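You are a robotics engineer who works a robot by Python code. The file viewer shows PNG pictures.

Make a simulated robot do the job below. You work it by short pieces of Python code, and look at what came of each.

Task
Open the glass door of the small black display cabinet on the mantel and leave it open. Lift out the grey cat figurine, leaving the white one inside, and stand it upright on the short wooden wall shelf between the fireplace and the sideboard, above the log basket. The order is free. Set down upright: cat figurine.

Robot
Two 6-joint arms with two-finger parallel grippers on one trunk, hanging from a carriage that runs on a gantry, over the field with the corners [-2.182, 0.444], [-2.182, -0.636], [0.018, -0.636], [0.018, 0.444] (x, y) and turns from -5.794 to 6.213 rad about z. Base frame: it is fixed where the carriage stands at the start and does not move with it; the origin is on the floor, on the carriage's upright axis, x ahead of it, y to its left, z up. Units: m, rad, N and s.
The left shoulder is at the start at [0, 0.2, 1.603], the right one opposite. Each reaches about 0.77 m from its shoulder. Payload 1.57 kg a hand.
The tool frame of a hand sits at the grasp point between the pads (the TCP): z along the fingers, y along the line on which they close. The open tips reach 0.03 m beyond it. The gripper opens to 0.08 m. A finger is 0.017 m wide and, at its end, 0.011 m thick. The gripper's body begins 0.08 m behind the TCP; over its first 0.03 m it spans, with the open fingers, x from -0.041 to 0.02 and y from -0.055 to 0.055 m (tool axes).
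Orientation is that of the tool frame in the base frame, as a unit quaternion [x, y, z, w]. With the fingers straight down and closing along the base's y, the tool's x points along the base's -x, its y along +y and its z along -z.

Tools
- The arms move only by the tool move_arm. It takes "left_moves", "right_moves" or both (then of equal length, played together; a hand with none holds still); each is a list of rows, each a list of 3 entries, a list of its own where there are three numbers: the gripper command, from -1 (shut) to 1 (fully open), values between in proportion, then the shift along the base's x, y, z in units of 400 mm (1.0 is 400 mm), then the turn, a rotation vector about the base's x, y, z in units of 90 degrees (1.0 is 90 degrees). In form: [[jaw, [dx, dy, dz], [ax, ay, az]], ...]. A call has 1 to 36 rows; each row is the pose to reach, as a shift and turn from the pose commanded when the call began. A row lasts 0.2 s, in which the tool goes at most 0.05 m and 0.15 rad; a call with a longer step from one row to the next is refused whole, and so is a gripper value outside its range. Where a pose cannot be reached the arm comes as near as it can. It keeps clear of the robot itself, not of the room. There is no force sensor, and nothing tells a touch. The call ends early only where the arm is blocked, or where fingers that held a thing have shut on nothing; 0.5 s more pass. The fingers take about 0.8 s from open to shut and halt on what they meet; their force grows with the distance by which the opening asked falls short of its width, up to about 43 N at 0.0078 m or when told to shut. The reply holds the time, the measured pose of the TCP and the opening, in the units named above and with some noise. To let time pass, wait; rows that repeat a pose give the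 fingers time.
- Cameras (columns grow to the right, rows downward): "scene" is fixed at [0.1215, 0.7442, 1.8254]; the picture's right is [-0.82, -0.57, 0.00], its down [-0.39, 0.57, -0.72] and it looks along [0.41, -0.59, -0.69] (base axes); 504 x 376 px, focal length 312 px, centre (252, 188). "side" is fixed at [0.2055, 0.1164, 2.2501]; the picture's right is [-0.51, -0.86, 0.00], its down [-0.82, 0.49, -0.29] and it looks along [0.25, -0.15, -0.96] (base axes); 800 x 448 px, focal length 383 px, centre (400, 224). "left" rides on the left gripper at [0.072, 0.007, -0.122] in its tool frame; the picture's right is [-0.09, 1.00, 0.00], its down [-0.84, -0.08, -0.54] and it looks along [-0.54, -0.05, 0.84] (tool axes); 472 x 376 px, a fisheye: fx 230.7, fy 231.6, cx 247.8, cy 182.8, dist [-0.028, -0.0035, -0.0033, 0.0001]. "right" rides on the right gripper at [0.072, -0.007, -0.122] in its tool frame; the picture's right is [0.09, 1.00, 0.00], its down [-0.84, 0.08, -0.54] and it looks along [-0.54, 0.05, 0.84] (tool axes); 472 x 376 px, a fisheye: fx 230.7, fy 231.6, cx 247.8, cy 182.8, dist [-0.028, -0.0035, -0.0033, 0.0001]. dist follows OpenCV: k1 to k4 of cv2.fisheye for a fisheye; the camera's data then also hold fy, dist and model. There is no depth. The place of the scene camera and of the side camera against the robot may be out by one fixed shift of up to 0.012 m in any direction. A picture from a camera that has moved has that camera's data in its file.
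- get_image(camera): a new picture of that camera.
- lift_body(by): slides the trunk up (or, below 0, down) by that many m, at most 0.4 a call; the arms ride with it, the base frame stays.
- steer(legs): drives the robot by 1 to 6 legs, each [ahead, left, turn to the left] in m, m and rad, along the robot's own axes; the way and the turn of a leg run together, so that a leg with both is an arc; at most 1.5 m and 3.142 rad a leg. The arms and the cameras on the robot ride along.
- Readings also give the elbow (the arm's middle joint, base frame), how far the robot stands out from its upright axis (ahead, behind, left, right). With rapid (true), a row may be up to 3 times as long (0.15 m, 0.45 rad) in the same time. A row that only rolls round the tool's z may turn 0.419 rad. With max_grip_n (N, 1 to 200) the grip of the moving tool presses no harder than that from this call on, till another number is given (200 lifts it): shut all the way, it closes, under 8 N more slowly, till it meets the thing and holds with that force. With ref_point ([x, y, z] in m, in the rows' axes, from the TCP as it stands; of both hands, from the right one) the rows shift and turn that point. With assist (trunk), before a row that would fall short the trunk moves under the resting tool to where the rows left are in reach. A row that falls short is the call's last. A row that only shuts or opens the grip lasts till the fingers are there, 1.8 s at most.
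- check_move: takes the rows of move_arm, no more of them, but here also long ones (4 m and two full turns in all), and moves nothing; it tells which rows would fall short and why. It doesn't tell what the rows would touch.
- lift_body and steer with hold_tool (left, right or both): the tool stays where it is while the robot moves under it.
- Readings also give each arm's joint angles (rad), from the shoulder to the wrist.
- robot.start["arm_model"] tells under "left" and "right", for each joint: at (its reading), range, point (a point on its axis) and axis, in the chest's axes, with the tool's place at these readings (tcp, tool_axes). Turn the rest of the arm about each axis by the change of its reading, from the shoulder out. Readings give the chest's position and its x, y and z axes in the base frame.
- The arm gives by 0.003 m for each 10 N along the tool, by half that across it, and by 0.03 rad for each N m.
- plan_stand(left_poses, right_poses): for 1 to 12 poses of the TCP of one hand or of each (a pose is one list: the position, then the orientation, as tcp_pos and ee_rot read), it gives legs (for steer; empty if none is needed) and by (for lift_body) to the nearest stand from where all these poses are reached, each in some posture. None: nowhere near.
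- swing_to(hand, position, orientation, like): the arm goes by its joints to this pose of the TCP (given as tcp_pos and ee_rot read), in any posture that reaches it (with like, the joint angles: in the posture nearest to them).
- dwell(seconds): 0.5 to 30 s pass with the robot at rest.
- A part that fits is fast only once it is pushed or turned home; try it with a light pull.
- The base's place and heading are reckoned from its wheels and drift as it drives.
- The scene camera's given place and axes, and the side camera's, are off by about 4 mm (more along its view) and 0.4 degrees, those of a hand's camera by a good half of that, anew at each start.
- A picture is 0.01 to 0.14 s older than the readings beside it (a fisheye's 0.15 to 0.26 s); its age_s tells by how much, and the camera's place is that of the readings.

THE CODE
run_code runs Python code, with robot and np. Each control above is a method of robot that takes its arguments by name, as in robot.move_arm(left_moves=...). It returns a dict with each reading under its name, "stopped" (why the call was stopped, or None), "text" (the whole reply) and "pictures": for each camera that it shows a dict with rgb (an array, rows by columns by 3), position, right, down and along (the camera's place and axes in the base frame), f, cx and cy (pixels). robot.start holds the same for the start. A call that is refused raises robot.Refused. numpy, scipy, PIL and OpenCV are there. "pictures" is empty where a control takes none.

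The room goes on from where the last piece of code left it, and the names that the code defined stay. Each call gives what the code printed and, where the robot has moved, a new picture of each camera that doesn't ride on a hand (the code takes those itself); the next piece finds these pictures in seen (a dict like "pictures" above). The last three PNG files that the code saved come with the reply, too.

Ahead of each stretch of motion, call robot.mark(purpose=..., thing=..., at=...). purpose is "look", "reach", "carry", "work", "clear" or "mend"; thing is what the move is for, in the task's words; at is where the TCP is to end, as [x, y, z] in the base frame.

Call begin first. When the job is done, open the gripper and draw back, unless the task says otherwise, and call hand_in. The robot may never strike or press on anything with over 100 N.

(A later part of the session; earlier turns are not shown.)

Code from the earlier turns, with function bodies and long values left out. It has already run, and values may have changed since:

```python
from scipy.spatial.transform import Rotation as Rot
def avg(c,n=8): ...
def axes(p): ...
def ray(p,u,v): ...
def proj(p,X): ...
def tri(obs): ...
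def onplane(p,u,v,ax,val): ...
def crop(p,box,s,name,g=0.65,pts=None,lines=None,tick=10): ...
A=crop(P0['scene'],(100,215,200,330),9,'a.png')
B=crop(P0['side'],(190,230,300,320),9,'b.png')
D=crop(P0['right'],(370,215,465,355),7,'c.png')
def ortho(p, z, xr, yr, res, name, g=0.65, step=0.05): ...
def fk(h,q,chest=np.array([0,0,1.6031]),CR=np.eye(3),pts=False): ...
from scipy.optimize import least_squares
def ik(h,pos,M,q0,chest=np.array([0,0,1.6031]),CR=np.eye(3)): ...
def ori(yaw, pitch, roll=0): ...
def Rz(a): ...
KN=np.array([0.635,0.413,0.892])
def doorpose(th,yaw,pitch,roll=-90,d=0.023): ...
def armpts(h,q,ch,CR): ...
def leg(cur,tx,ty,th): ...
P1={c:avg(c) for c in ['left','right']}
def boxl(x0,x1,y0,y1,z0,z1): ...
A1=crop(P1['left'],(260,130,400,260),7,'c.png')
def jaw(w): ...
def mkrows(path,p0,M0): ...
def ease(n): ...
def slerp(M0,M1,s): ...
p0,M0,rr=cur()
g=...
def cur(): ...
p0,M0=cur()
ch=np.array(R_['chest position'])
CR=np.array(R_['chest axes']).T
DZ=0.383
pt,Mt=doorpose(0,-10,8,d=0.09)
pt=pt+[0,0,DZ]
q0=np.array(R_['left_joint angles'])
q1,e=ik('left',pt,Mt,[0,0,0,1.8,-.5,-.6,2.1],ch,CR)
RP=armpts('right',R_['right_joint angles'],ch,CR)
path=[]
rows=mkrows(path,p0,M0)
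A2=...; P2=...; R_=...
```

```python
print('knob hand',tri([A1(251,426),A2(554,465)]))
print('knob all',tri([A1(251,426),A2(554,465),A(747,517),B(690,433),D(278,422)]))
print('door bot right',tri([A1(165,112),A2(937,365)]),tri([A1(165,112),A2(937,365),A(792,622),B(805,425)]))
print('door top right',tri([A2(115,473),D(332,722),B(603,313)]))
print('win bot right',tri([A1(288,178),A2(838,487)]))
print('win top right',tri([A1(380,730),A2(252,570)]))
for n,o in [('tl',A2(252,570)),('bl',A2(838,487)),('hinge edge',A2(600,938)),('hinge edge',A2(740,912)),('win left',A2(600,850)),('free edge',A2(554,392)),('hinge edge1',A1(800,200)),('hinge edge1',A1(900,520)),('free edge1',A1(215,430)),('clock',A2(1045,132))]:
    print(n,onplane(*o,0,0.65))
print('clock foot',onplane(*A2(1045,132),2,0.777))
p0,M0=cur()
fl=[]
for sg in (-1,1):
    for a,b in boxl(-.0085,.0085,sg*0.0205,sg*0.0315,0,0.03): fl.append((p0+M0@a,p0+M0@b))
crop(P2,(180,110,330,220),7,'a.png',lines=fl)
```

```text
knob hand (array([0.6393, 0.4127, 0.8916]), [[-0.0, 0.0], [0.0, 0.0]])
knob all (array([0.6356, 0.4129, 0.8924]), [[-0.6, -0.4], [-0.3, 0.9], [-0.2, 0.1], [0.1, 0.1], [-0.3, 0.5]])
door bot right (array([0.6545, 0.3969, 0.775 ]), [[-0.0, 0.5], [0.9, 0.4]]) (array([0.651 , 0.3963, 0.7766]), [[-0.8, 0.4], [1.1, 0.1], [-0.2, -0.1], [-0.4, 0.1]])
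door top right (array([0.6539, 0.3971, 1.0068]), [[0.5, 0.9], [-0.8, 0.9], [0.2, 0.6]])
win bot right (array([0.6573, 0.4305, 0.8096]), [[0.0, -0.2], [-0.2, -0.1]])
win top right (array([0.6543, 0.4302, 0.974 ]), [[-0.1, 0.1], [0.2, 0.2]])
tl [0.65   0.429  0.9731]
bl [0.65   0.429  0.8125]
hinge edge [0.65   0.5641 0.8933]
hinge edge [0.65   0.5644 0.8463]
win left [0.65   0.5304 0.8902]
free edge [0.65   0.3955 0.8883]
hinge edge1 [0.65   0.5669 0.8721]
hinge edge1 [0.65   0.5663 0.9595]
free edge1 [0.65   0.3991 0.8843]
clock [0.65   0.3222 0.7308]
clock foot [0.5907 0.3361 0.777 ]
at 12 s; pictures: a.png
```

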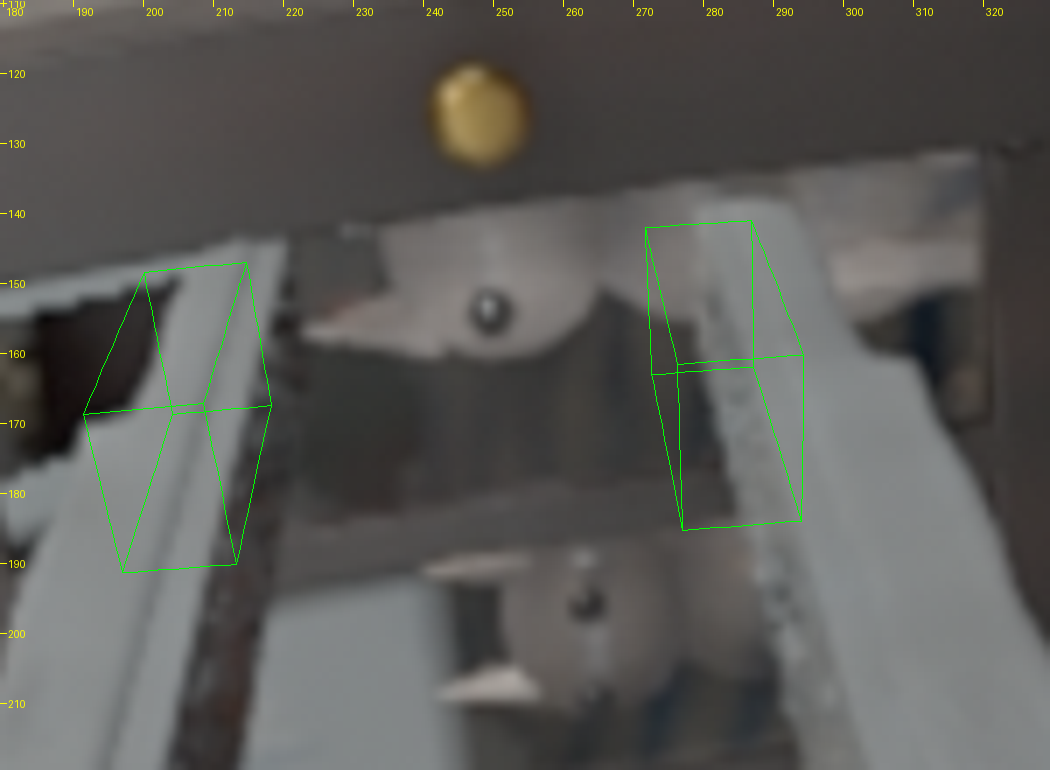

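```python
CT=M0.T@(P2['position']-p0); CM=M0.T@axes(P2); print(CT)
CT=np.array([0.072,0.007,-0.122])
def toolcam(dl):
    p=dict(P2); p['position']=CT+dl; p['right'],p['down'],p['along']=CM.T; return p
obs=[((.0085,-.0205,.03),(220.3,143.6)),((.0085,.0205,.03),(278.3,138.5)),((.0085,.04,.03),(304.3,136.4)),((.0085,-.04,.03),(195.3,146.3))]
r=least_squares(lambda d:np.r_[np.concatenate([proj(toolcam(d),X)[0]-uv for X,uv in obs]),d/0.0025*0.5],np.zeros(3)); print(r.x,r.fun.round(1))
DL=r.x
def fix(p,k=1.0):
    q=dict(p); Mt=axes(p)@CM.T; q['position']=p['position']+k*Mt@DL; return q
def fo(o,k=1.0): return (fix(o[0],k),o[1],o[2])
print('knob hand',tri([fo(A1(251,426)),fo(A2(554,465))]))
print('knob all',tri([fo(A1(251,426)),fo(A2(554,465)),A(747,517),B(690,433),D(278,422)]))
print('door bot right',tri([fo(A1(165,112)),fo(A2(937,365))]))
print('win bot right',tri([fo(A1(288,178)),fo(A2(838,487))]))
print('win top right',tri([fo(A1(380,730)),fo(A2(252,570))]))
Q={c:avg(c) for c in ['scene','side']}
crop(Q['scene'],(170,255,240,325),12,'a.png',lines=fl)
crop(Q['side'],(250,265,310,335),12,'b.png',lines=fl)
```

```text
[ 0.07320554  0.00921951 -0.12162713]
[-0.00076952 -0.00245776 -0.00057786] [ 0.6 -0.3 -0.4  0.   0.2  0.6 -0.4 -0.2 -0.2 -0.5 -0.1]
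knob hand (array([0.633 , 0.4123, 0.895 ]), [[0.1, -0.2], [-0.3, -0.2]])
knob all (array([0.6346, 0.4125, 0.8939]), [[0.4, -0.4], [0.7, -0.4], [0.1, -0.1], [0.2, 0.2], [0.0, 0.7]])
door bot right (array([0.6461, 0.397 , 0.7821]), [[-0.0, 0.6], [1.0, 0.5]])
win bot right (array([0.6499, 0.4297, 0.8151]), [[0.0, -0.1], [-0.2, -0.1]])
win top right (array([0.6491, 0.4294, 0.9757]), [[0.1, -0.2], [-0.2, -0.2]])
at 12 s; pictures: a.png, b.png
```

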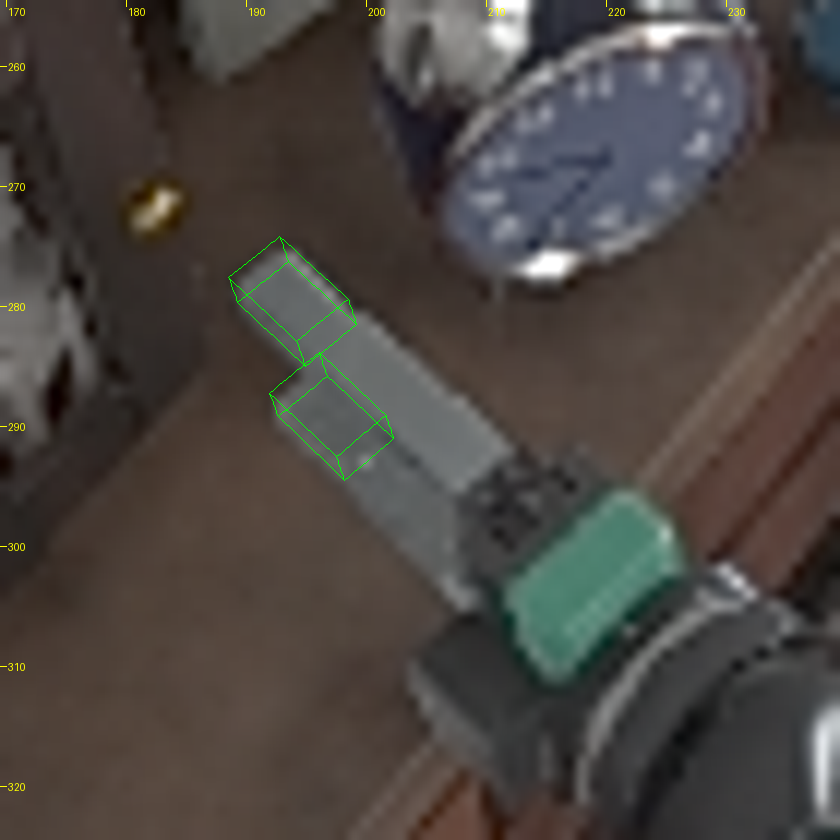

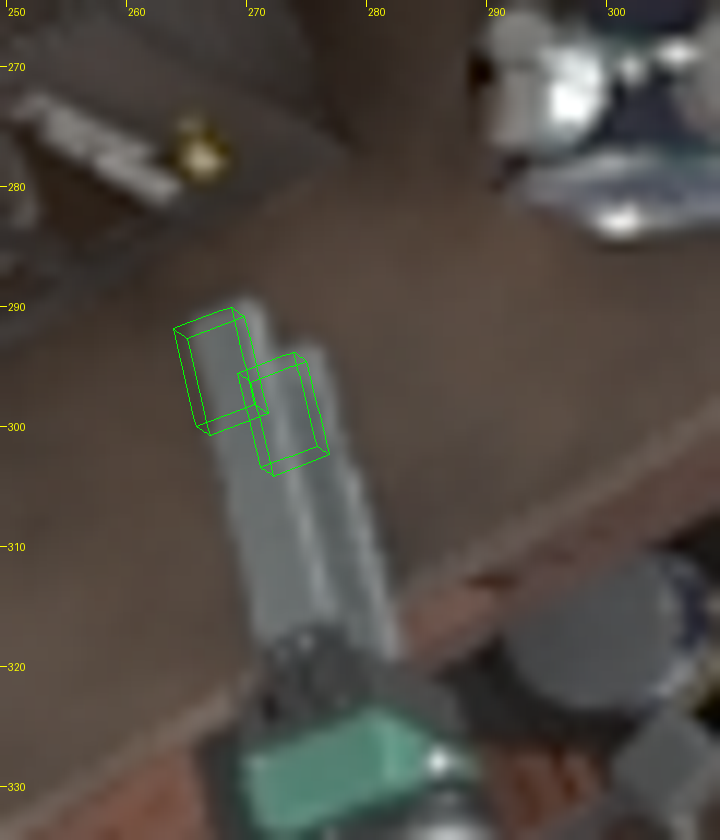

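```python
KN=np.array([0.634,0.4128,0.8945]); HG=np.array([0.655,0.562,0.8945])
def campose(p):
    Mt=axes(p)@CM.T; return p['position']-Mt@CT,Mt
print(campose(P2)[0],p0,path[-1][0]-[0,0,DZ])
CP=np.array([0.547,0.4284,0.9058]); CMd=ori(-10,8,-90)   # commanded pose, tracked
print(Rot.from_matrix(M0@CMd.T).as_rotvec())
def go(path,**kw):
    global CP,CMd,R_
    rows=mkrows(path,CP,CMd)
    R_=robot.move_arm(left_moves=rows,**kw)
    CP,CMd=np.array(path[-1][0]),path[-1][1]
    p,M=cur()
    print('stopped',R_['stopped'],'| pos',p,'err',(p-CP).round(4),Rot.from_matrix(M@CMd.T).as_rotvec().round(3),'open',R_['left_opening'],'q',R_['left_joint angles'],'chest',R_['chest position'])
    if R_['stopped']: print(R_['text']); CP,CMd=p,M
pt,Mt=doorpose(0,-10,8,d=0.0225)
go([(CP+(pt-CP)*s,Mt,jaw(0.04-0.012*s)) for s in ease(6)])
P3=avg('left')
A3=crop(fix(P3),(190,100,320,220),8,'a.png',pts=[KN])
crop(fix(P3),(0,0,472,376),2.5,'b.png',tick=20,pts=[KN],lines=boxl(.649,.74,.396,.563,.779,1.008))
```

```text
[0.54727022 0.42751206 0.90494377] [0.5474 0.4287 0.9072] [0.54722987 0.42847624 0.90452558]
[ 0.00461955 -0.00649495  0.00460943]
rows 6 max step 0.0143 0
stopped None | pos [0.6117 0.4162 0.8977] err [-0.0004 -0.0005  0.0001] [-0.002  0.001  0.004] open 0.0289 q [-0.014, 0.209, 0.0, 1.499, -0.862, -0.421, 2.435] chest [0.0069, 0.4329, 1.2192]
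at 13 s; pictures: scene, side, a.png, b.png
```

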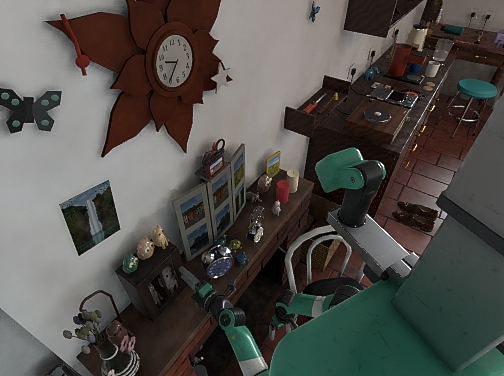

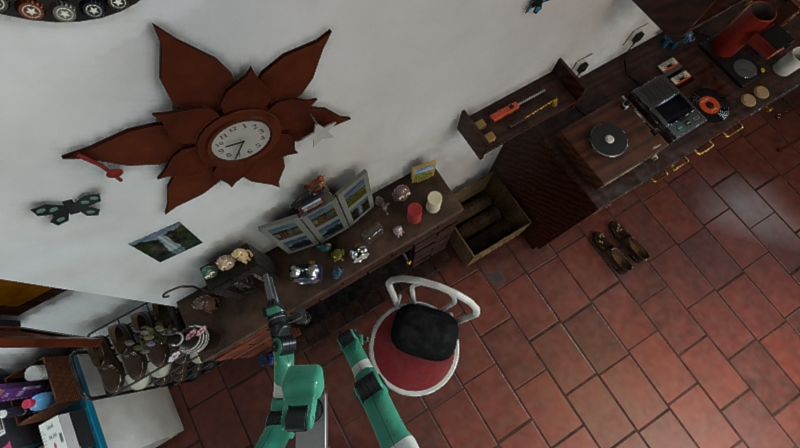

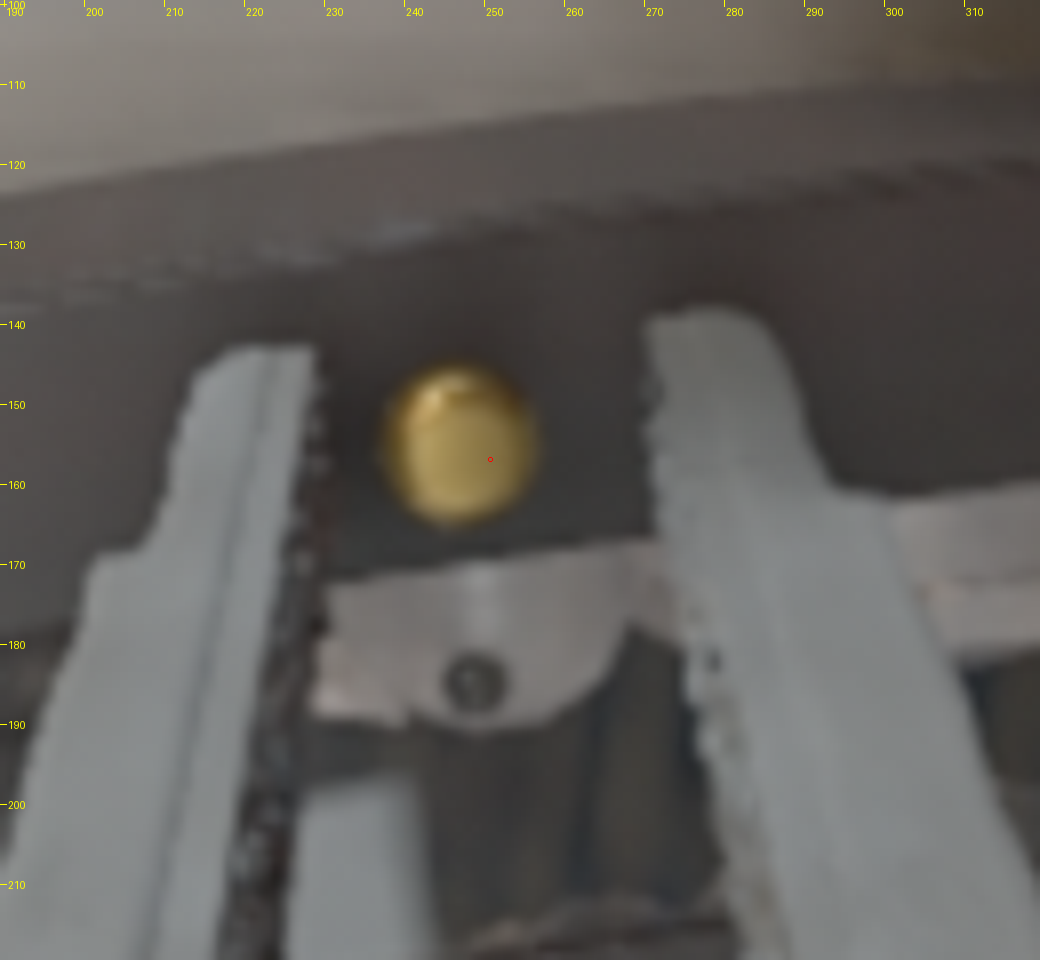

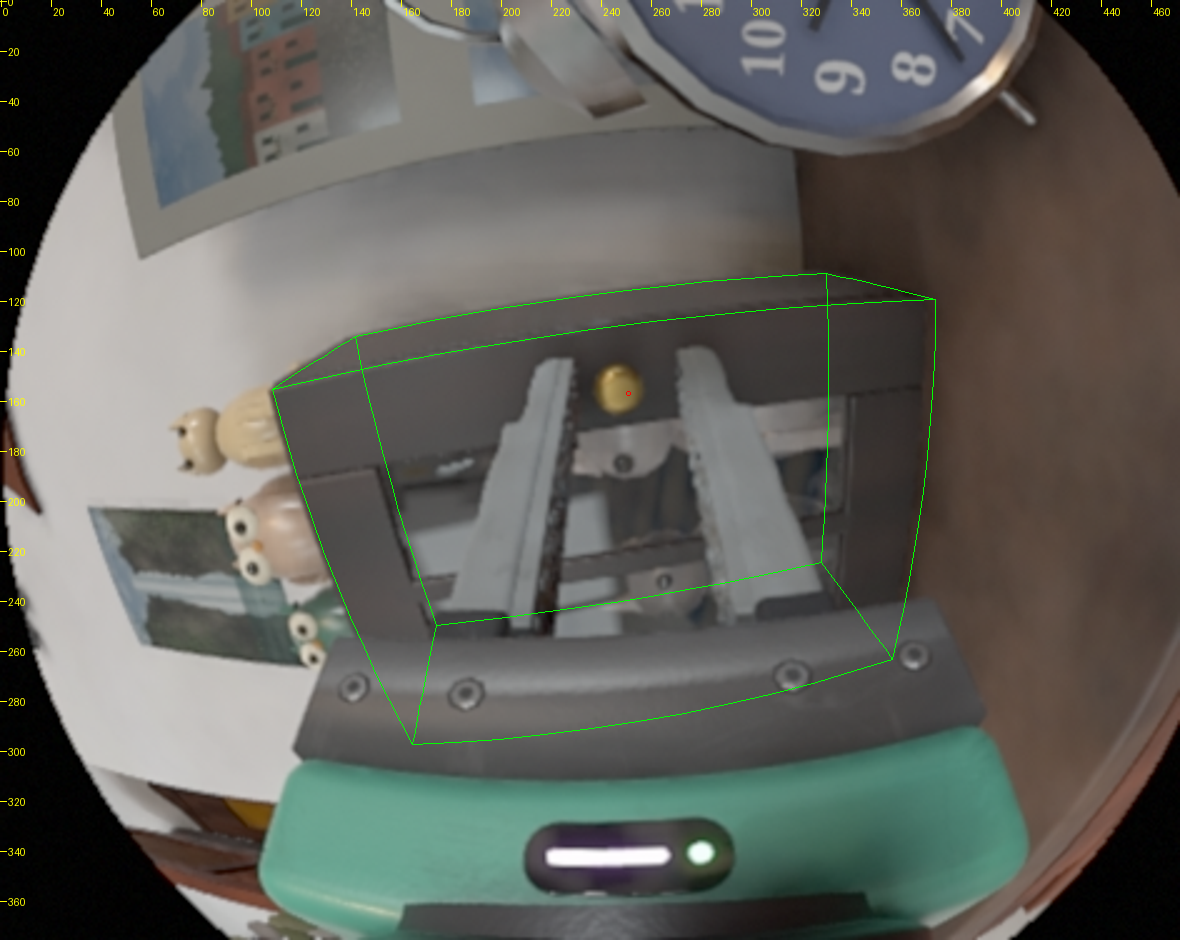

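```python
k3=A3(461,445); k2=(P2,247.9,125.9)
print(tri([fo(k2),fo(k3)]),tri([fo(A1(251,426)),fo(k2),fo(k3)]),tri([fo(A1(251,426)),fo(k3)]))
print(campose(P3)[0],CP)
B3=lambda x,y:(fix(P3),x/2.5-.5,y/2.5-.5)
print('door top right',tri([fo(A2(115,473)),B3(272,387)]))
print('win top right',tri([fo(A2(252,570)),B3(384,464)]))
print('win bot right',tri([fo(A2(847,486)),B3(855,394)]))
print('door bot right',tri([fo(A2(937,365)),B3(930,298)]))
Q={c:avg(c) for c in ['scene','side']}
crop(Q['scene'],(165,250,215,300),16,'a.png',pts=[[0.6354,0.4127,0.8933]])
crop(Q['side'],(245,255,295,305),16,'b.png',pts=[[0.6354,0.4127,0.8933]])
```

```text
(array([0.6362, 0.4128, 0.8969]), [[-2.4, 0.1], [3.3, -0.0]]) (array([0.6315, 0.4121, 0.8969]), [[-0.2, 0.5], [-2.0, -0.0], [4.0, 0.7]]) (array([0.6304, 0.412 , 0.8982]), [[-0.3, 1.0], [2.3, 1.3]])
[0.61131635 0.41558025 0.8978173 ] [0.61205747 0.41666906 0.89763139]
door top right (array([0.6516, 0.3961, 1.0091]), [[-0.4, -0.4], [0.5, 0.6]])
win top right (array([0.6591, 0.4317, 0.9781]), [[-0.2, -0.1], [0.2, 0.1]])
win bot right (array([0.6632, 0.4327, 0.8063]), [[0.0, -0.0], [-0.0, 0.0]])
door bot right (array([0.6535, 0.3965, 0.7789]), [[0.2, -0.5], [-0.3, 0.6]])
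at 13 s; pictures: a.png, b.png
```

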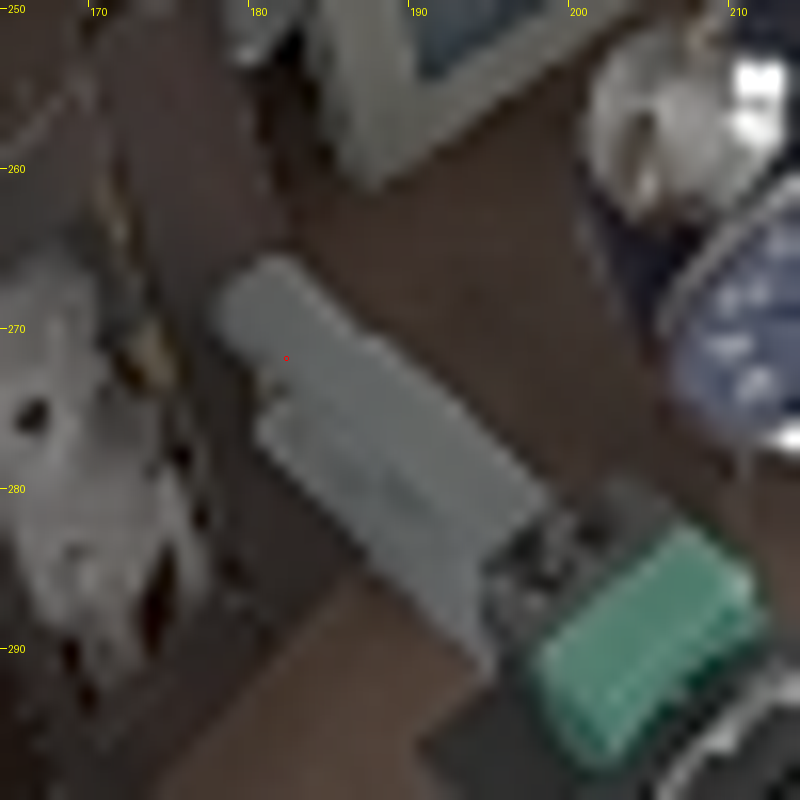

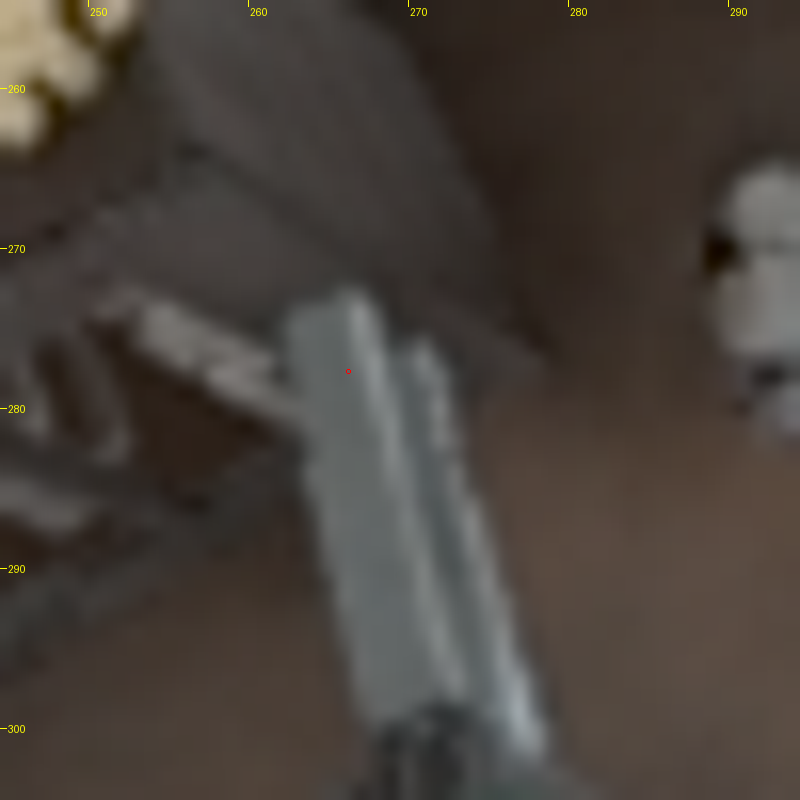

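```python
KN=np.array([0.634,0.4128,0.8965]); HG=np.array([0.656,0.5625,0.8965])
dp=lambda t:doorpose(t,-10-10*t/105,8,d=0.0225)
robot.mark(purpose="work",thing="glass door of the display cabinet",at=dp(105)[0].round(3).tolist())
go([(*dp(0),-1)],max_grip_n=12)
P4=avg('left',4); A4=crop(fix(P4),(190,100,320,220),8,'a.png',pts=[KN])
if 0.008<R_['left_opening']<0.017:
    go([(*dp(40*s),-1) for s in ease(11)])
    P5=avg('left'); A5=crop(fix(P5),(190,100,320,220),8,'b.png')
    def doorl(t): return [(HG+Rz(-np.radians(t))@(a-HG),HG+Rz(-np.radians(t))@(b-HG)) for a,b in boxl(.650,.662,.396,.563,.779,1.008)]
    B5=crop(fix(P5),(0,0,472,376),2.5,'c.png',tick=20,lines=doorl(40)+boxl(.663,.74,.396,.563,.777,1.008))
```

```text
rows 1 max step 0.002 0
stopped None | pos [0.6112 0.4171 0.8998] err [-0.0009  0.0004  0.0002] [-0.001 -0.002  0.005] open 0.0129 q [-0.014, 0.209, 0.0, 1.508, -0.85, -0.424, 2.421] chest [0.007, 0.433, 1.2192]
rows 11 max step 0.0127 0.008
stopped None | pos [0.5181 0.4632 0.9019] err [-0.0032 -0.0041  0.0023] [-0.008 -0.002 -0.005] open 0.013 q [0.052, -0.148, 0.0, 1.925, -0.48, -0.382, 2.051] chest [0.0057, 0.4317, 1.2206]
at 17 s; pictures: scene, side, a.png, b.png, c.png
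```

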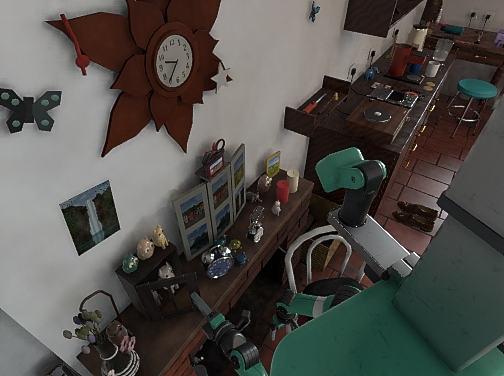

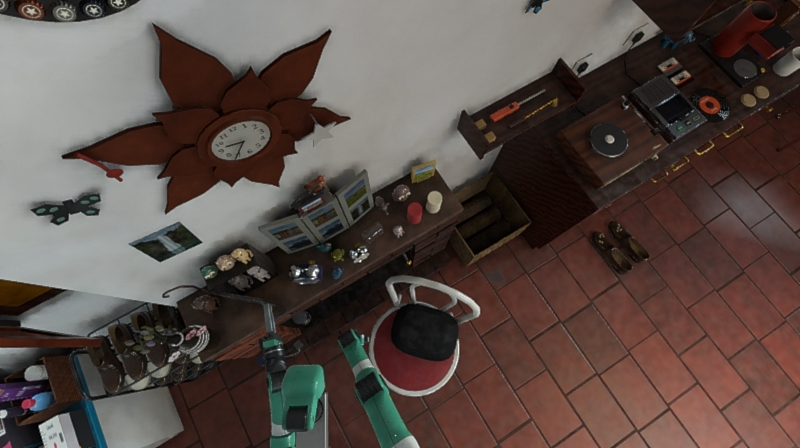

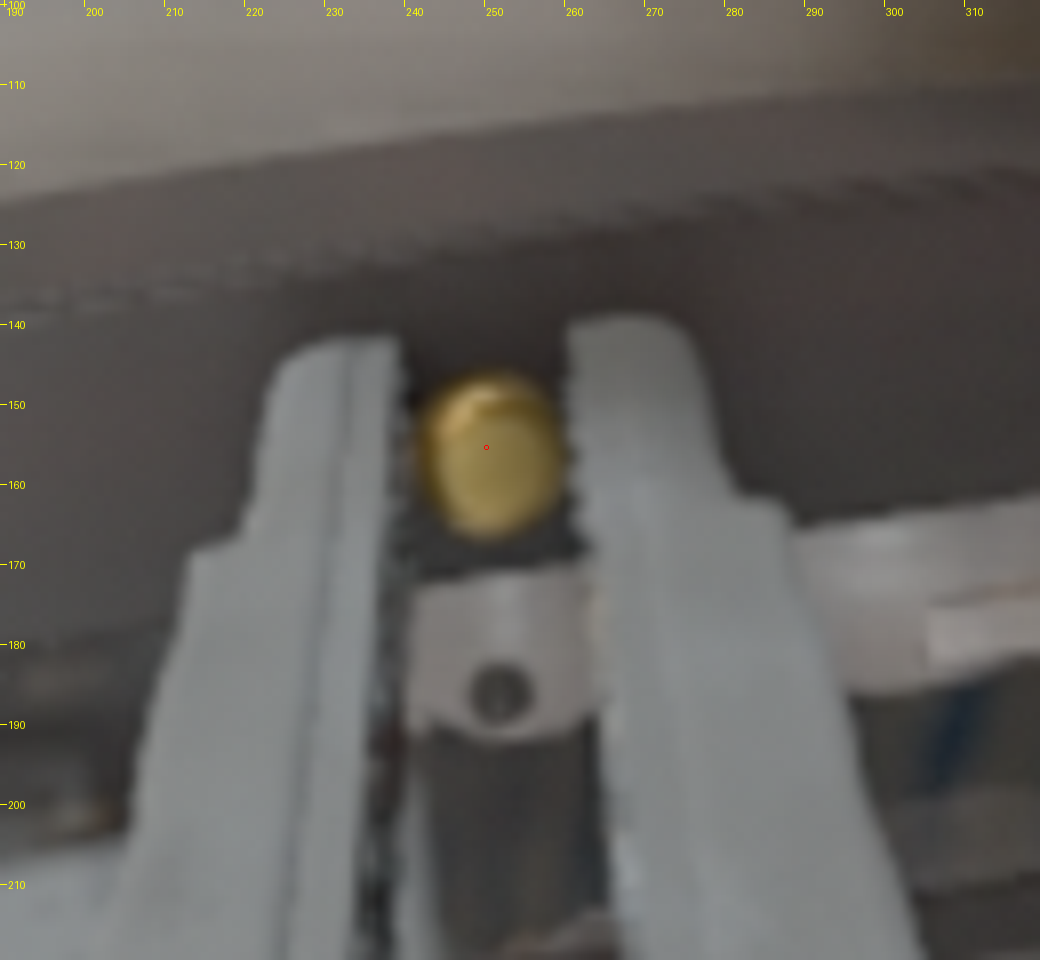

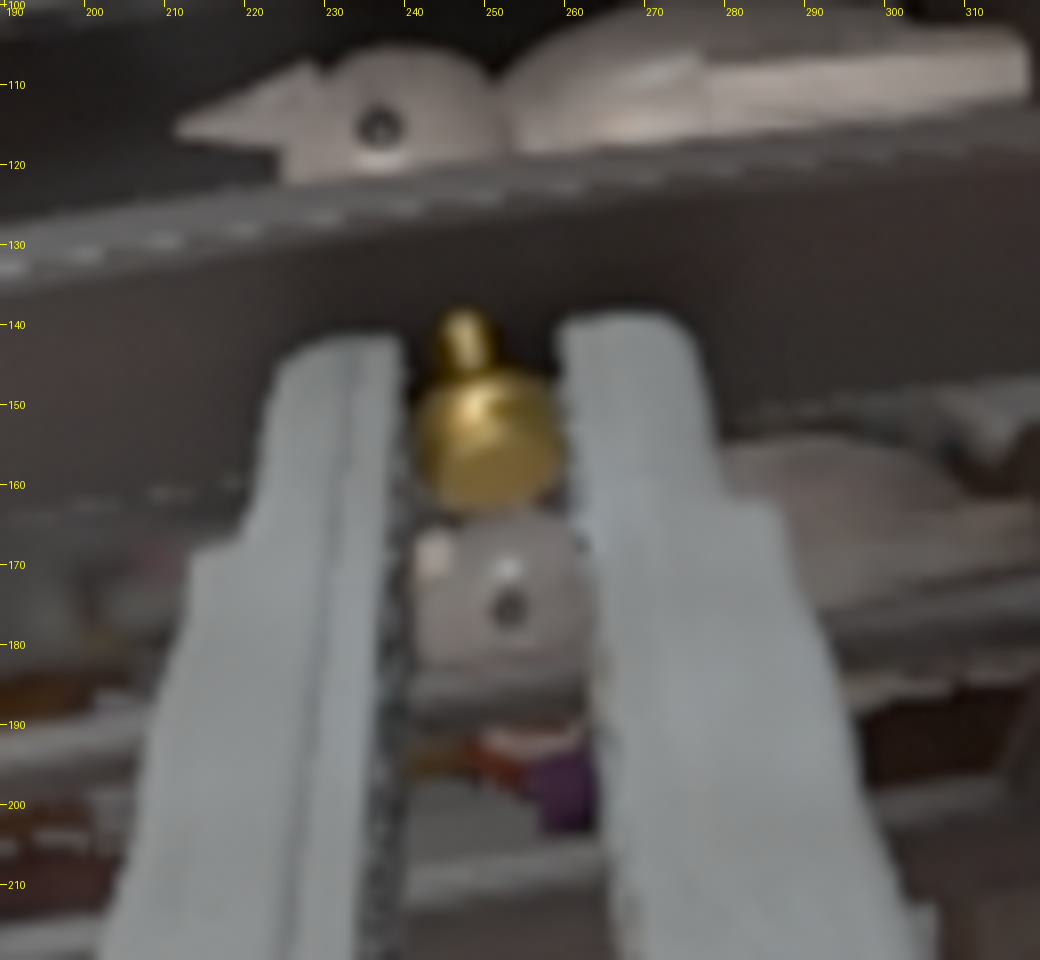

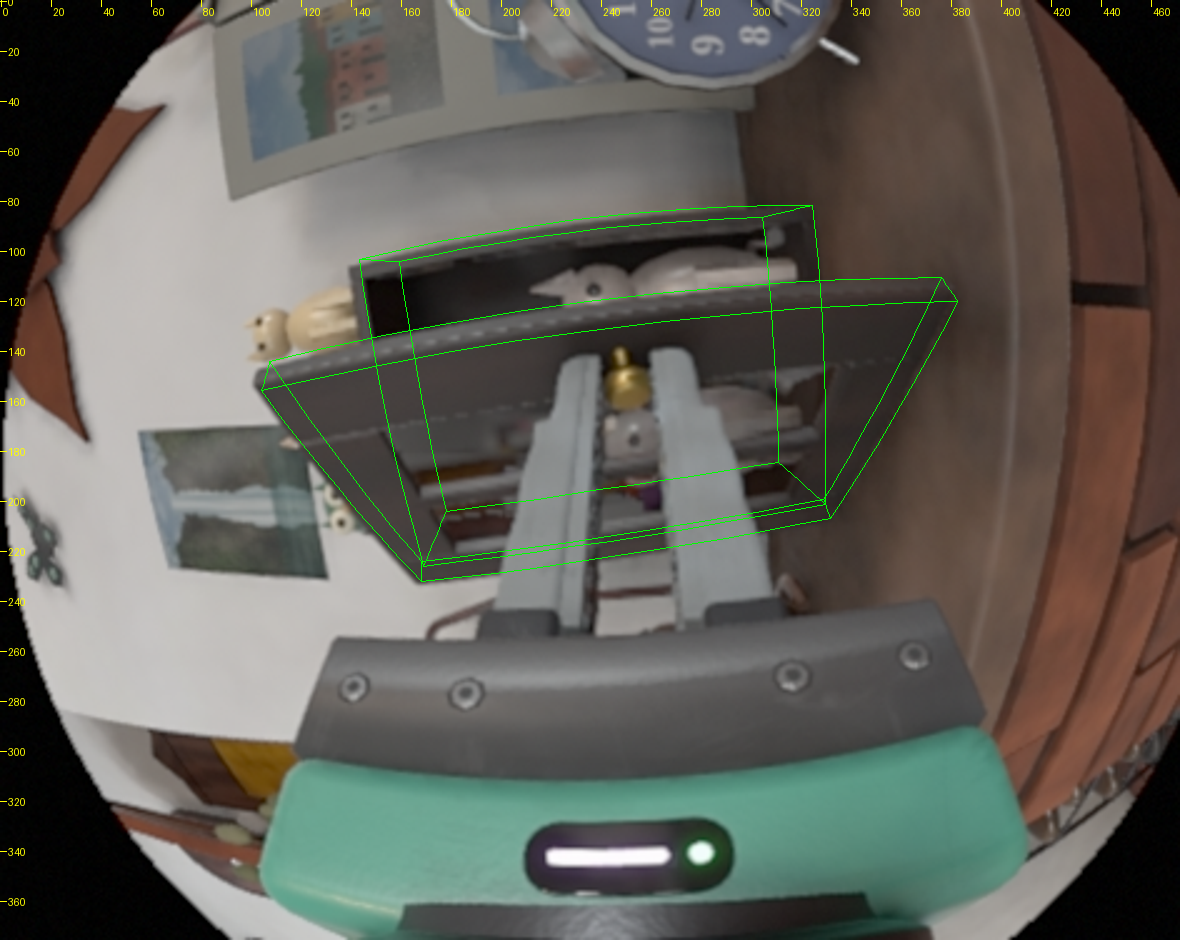

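```python
HG=np.array([0.648,0.5635,0.8965])
go([(*dp(40+40*s),-1) for s in ease(9)])
P6=avg('left'); A6=crop(fix(P6),(190,100,320,220),8,'b.png')
def doorl(t): return [(HG+Rz(-np.radians(t))@(a-HG),HG+Rz(-np.radians(t))@(b-HG)) for a,b in boxl(.649,.659,.396,.563,.780,1.010)]
B6=crop(fix(P6),(0,0,472,376),2.5,'c.png',tick=20,lines=doorl(80))
```

```text
rows 9 max step 0.0157 0.01
stopped None | pos [0.473  0.5557 0.9002] err [-0.0029 -0.0022  0.0006] [-0.002 -0.002  0.002] open 0.013 q [0.553, -0.353, 0.0, 2.098, 0.904, -0.497, 0.675] chest [0.0072, 0.4327, 1.2197]
at 20 s; pictures: scene, side, b.png, c.png
```

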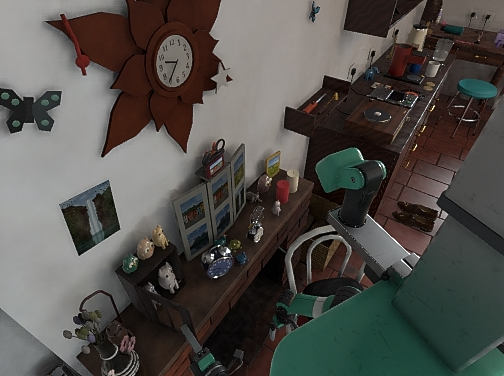

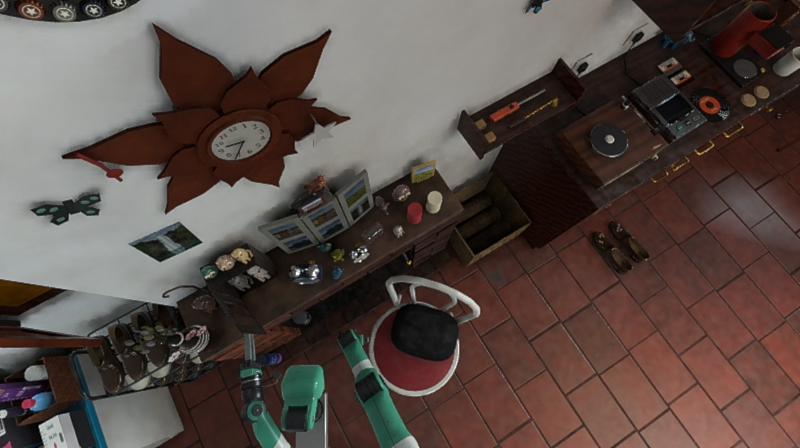

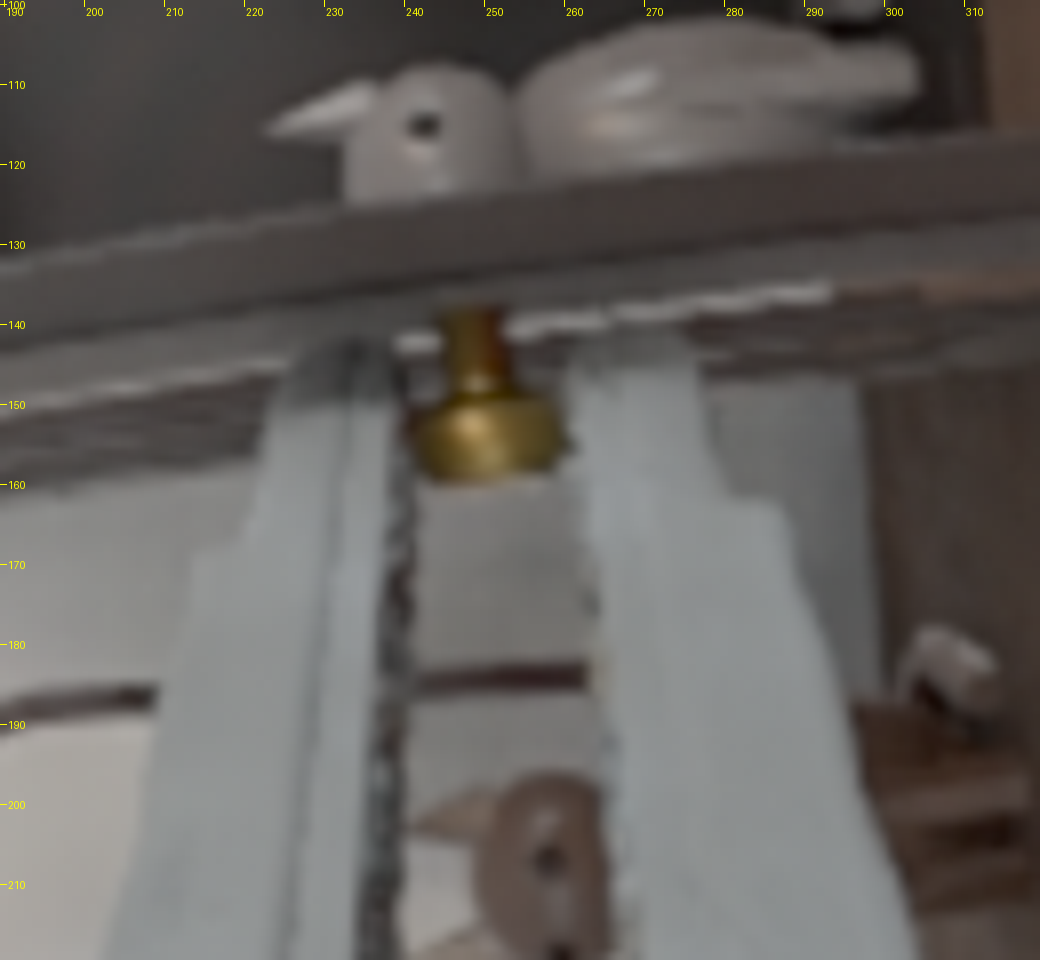

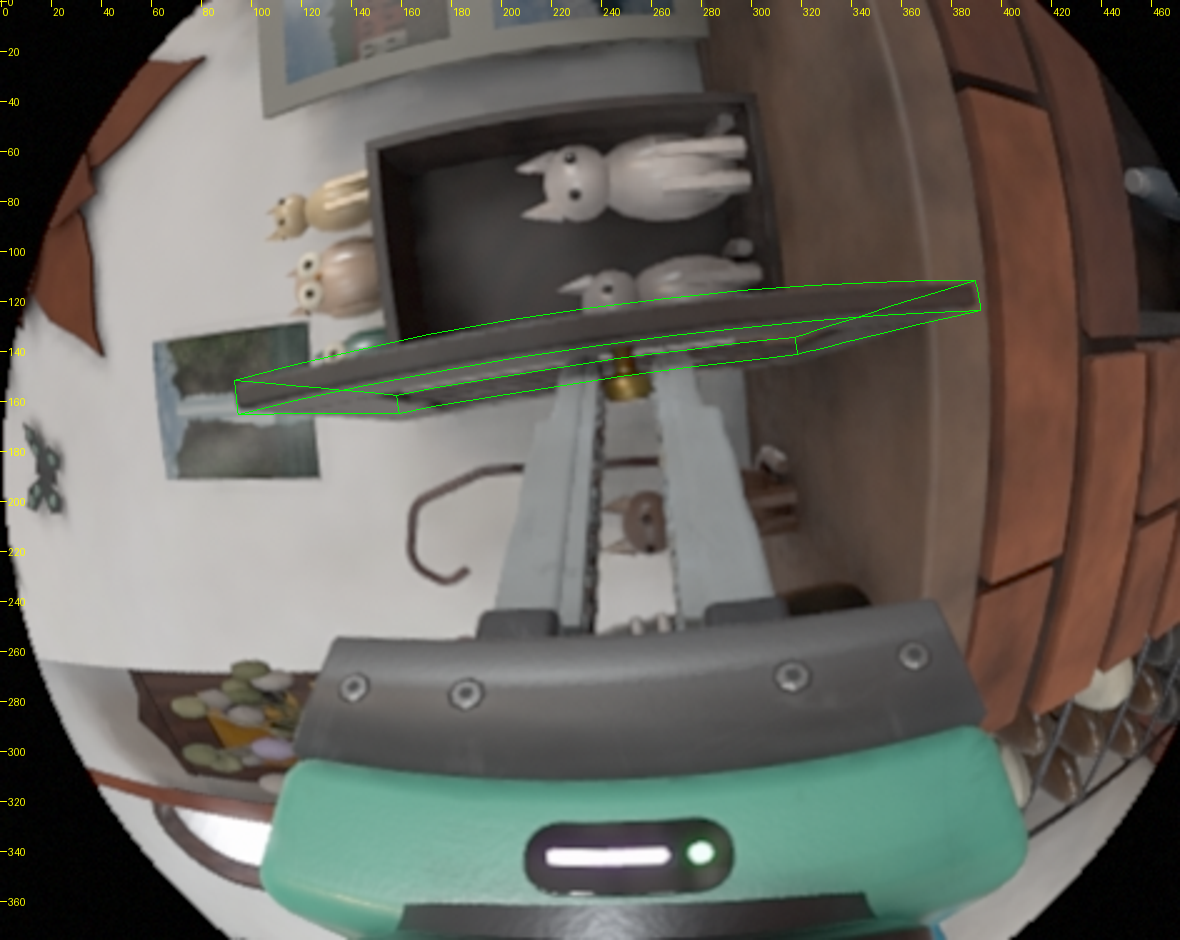

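```python
Q6={c:avg(c) for c in ['scene','side']}
S6=crop(Q6['scene'],(110,235,210,345),9,'a.png')
T6=crop(Q6['side'],(180,245,290,355),9,'b.png')
C6=crop(fix(P6),(195,25,325,135),8,'c.png')
print('grey right eye',tri([A6(425,125),A5(510,608),fo(A2(615,745)),B3(664,581)]))
print('grey right ear',tri([A6(263,131),fo(A2(521,726))]))
```

```text
grey right eye (array([0.6826, 0.5134, 0.8818]), [[0.1, 0.4], [-0.1, -0.9], [-0.8, 0.3], [1.0, 0.3]])
grey right ear (array([0.6993, 0.5089, 0.9109]), [[0.7, -0.1], [-0.8, 0.2]])
at 20 s; pictures: a.png, b.png, c.png
```

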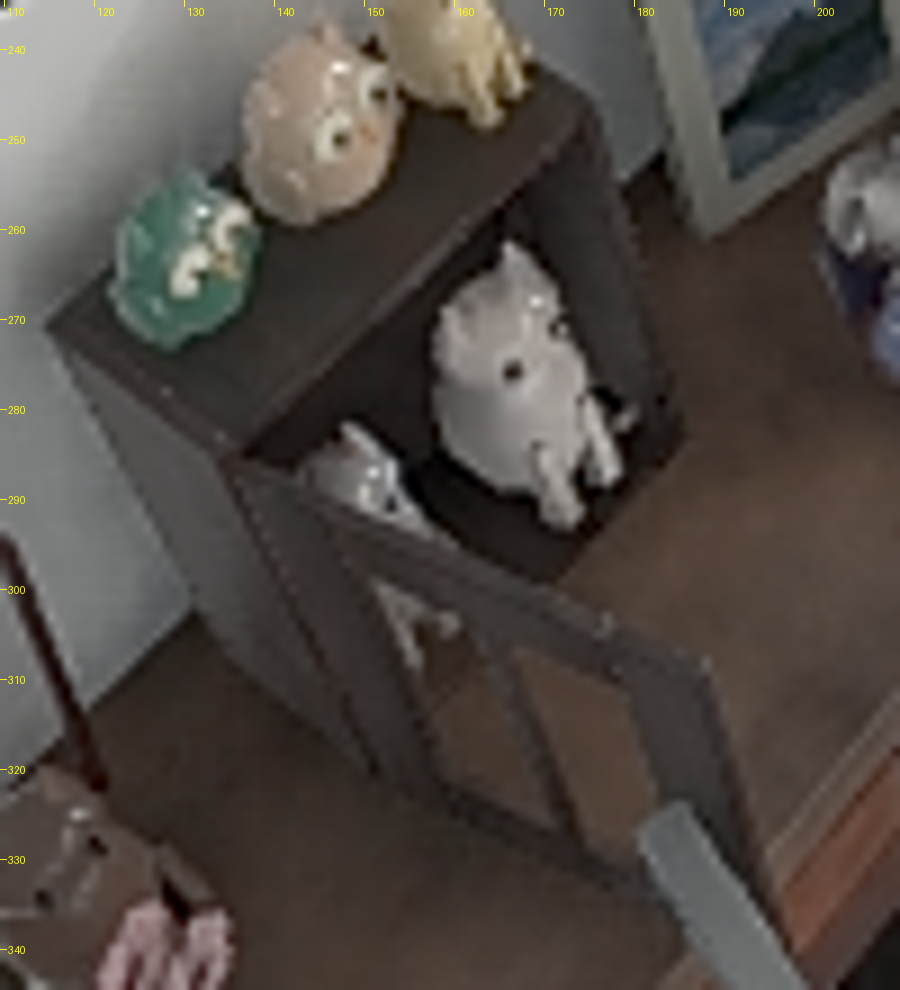

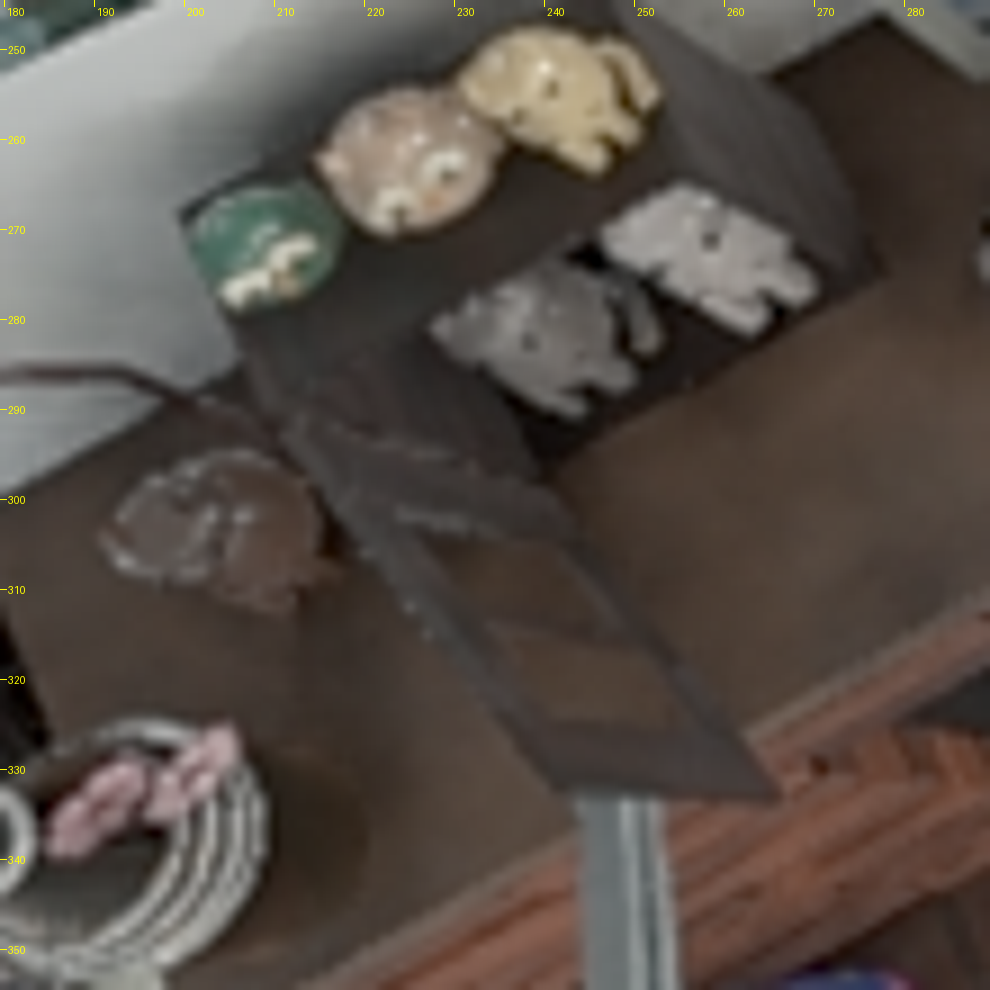

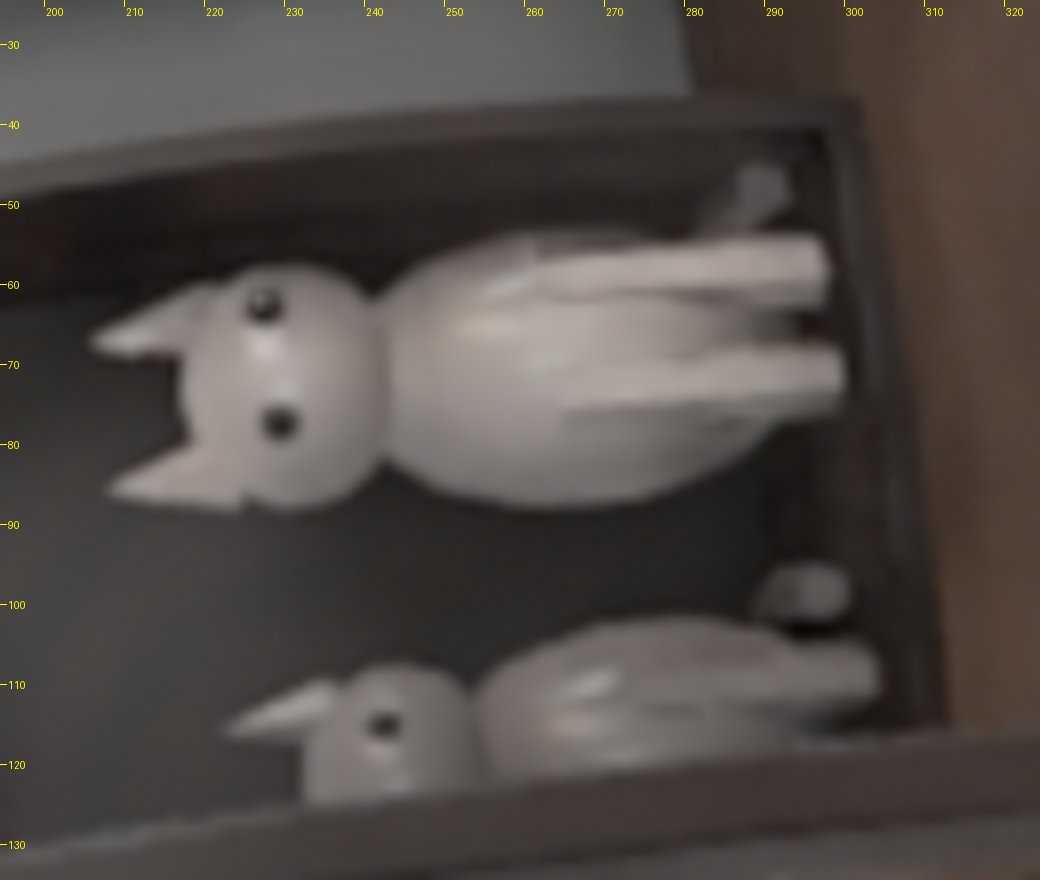

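```python
HG=np.array([0.6472,0.565,0.8965])
dp=lambda t:doorpose(t,-17.6-3.4*(t-80)/24,8,d=0.0225)
pth=[(*dp(80+24*s),-1) for s in ease(8)]
print(robot.check_move(left_moves=mkrows(pth,CP,CMd))['text'])
go(pth)
P7=avg('left'); A7=crop(fix(P7),(190,100,320,220),8,'b.png')
def doorl(t): return [(HG+Rz(-np.radians(t))@(a-HG),HG+Rz(-np.radians(t))@(b-HG)) for a,b in boxl(.647,.657,.396,.565,.780,1.010)]
B7=crop(fix(P7),(0,0,472,376),2.5,'c.png',tick=20,lines=doorl(104))
```

```text
rows 8 max step 0.0106 0.01
every row is in reach
rows 8 max step 0.0106 0.01
stopped None | pos [0.4801 0.621  0.8998] err [-0.0018 -0.0016  0.0002] [-0.006 -0.005 -0.003] open 0.0135 q [0.953, -0.244, 0.0, 2.007, 1.243, -0.904, 0.356] chest [0.0077, 0.4324, 1.2197]
at 22 s; pictures: scene, side, b.png, c.png
```

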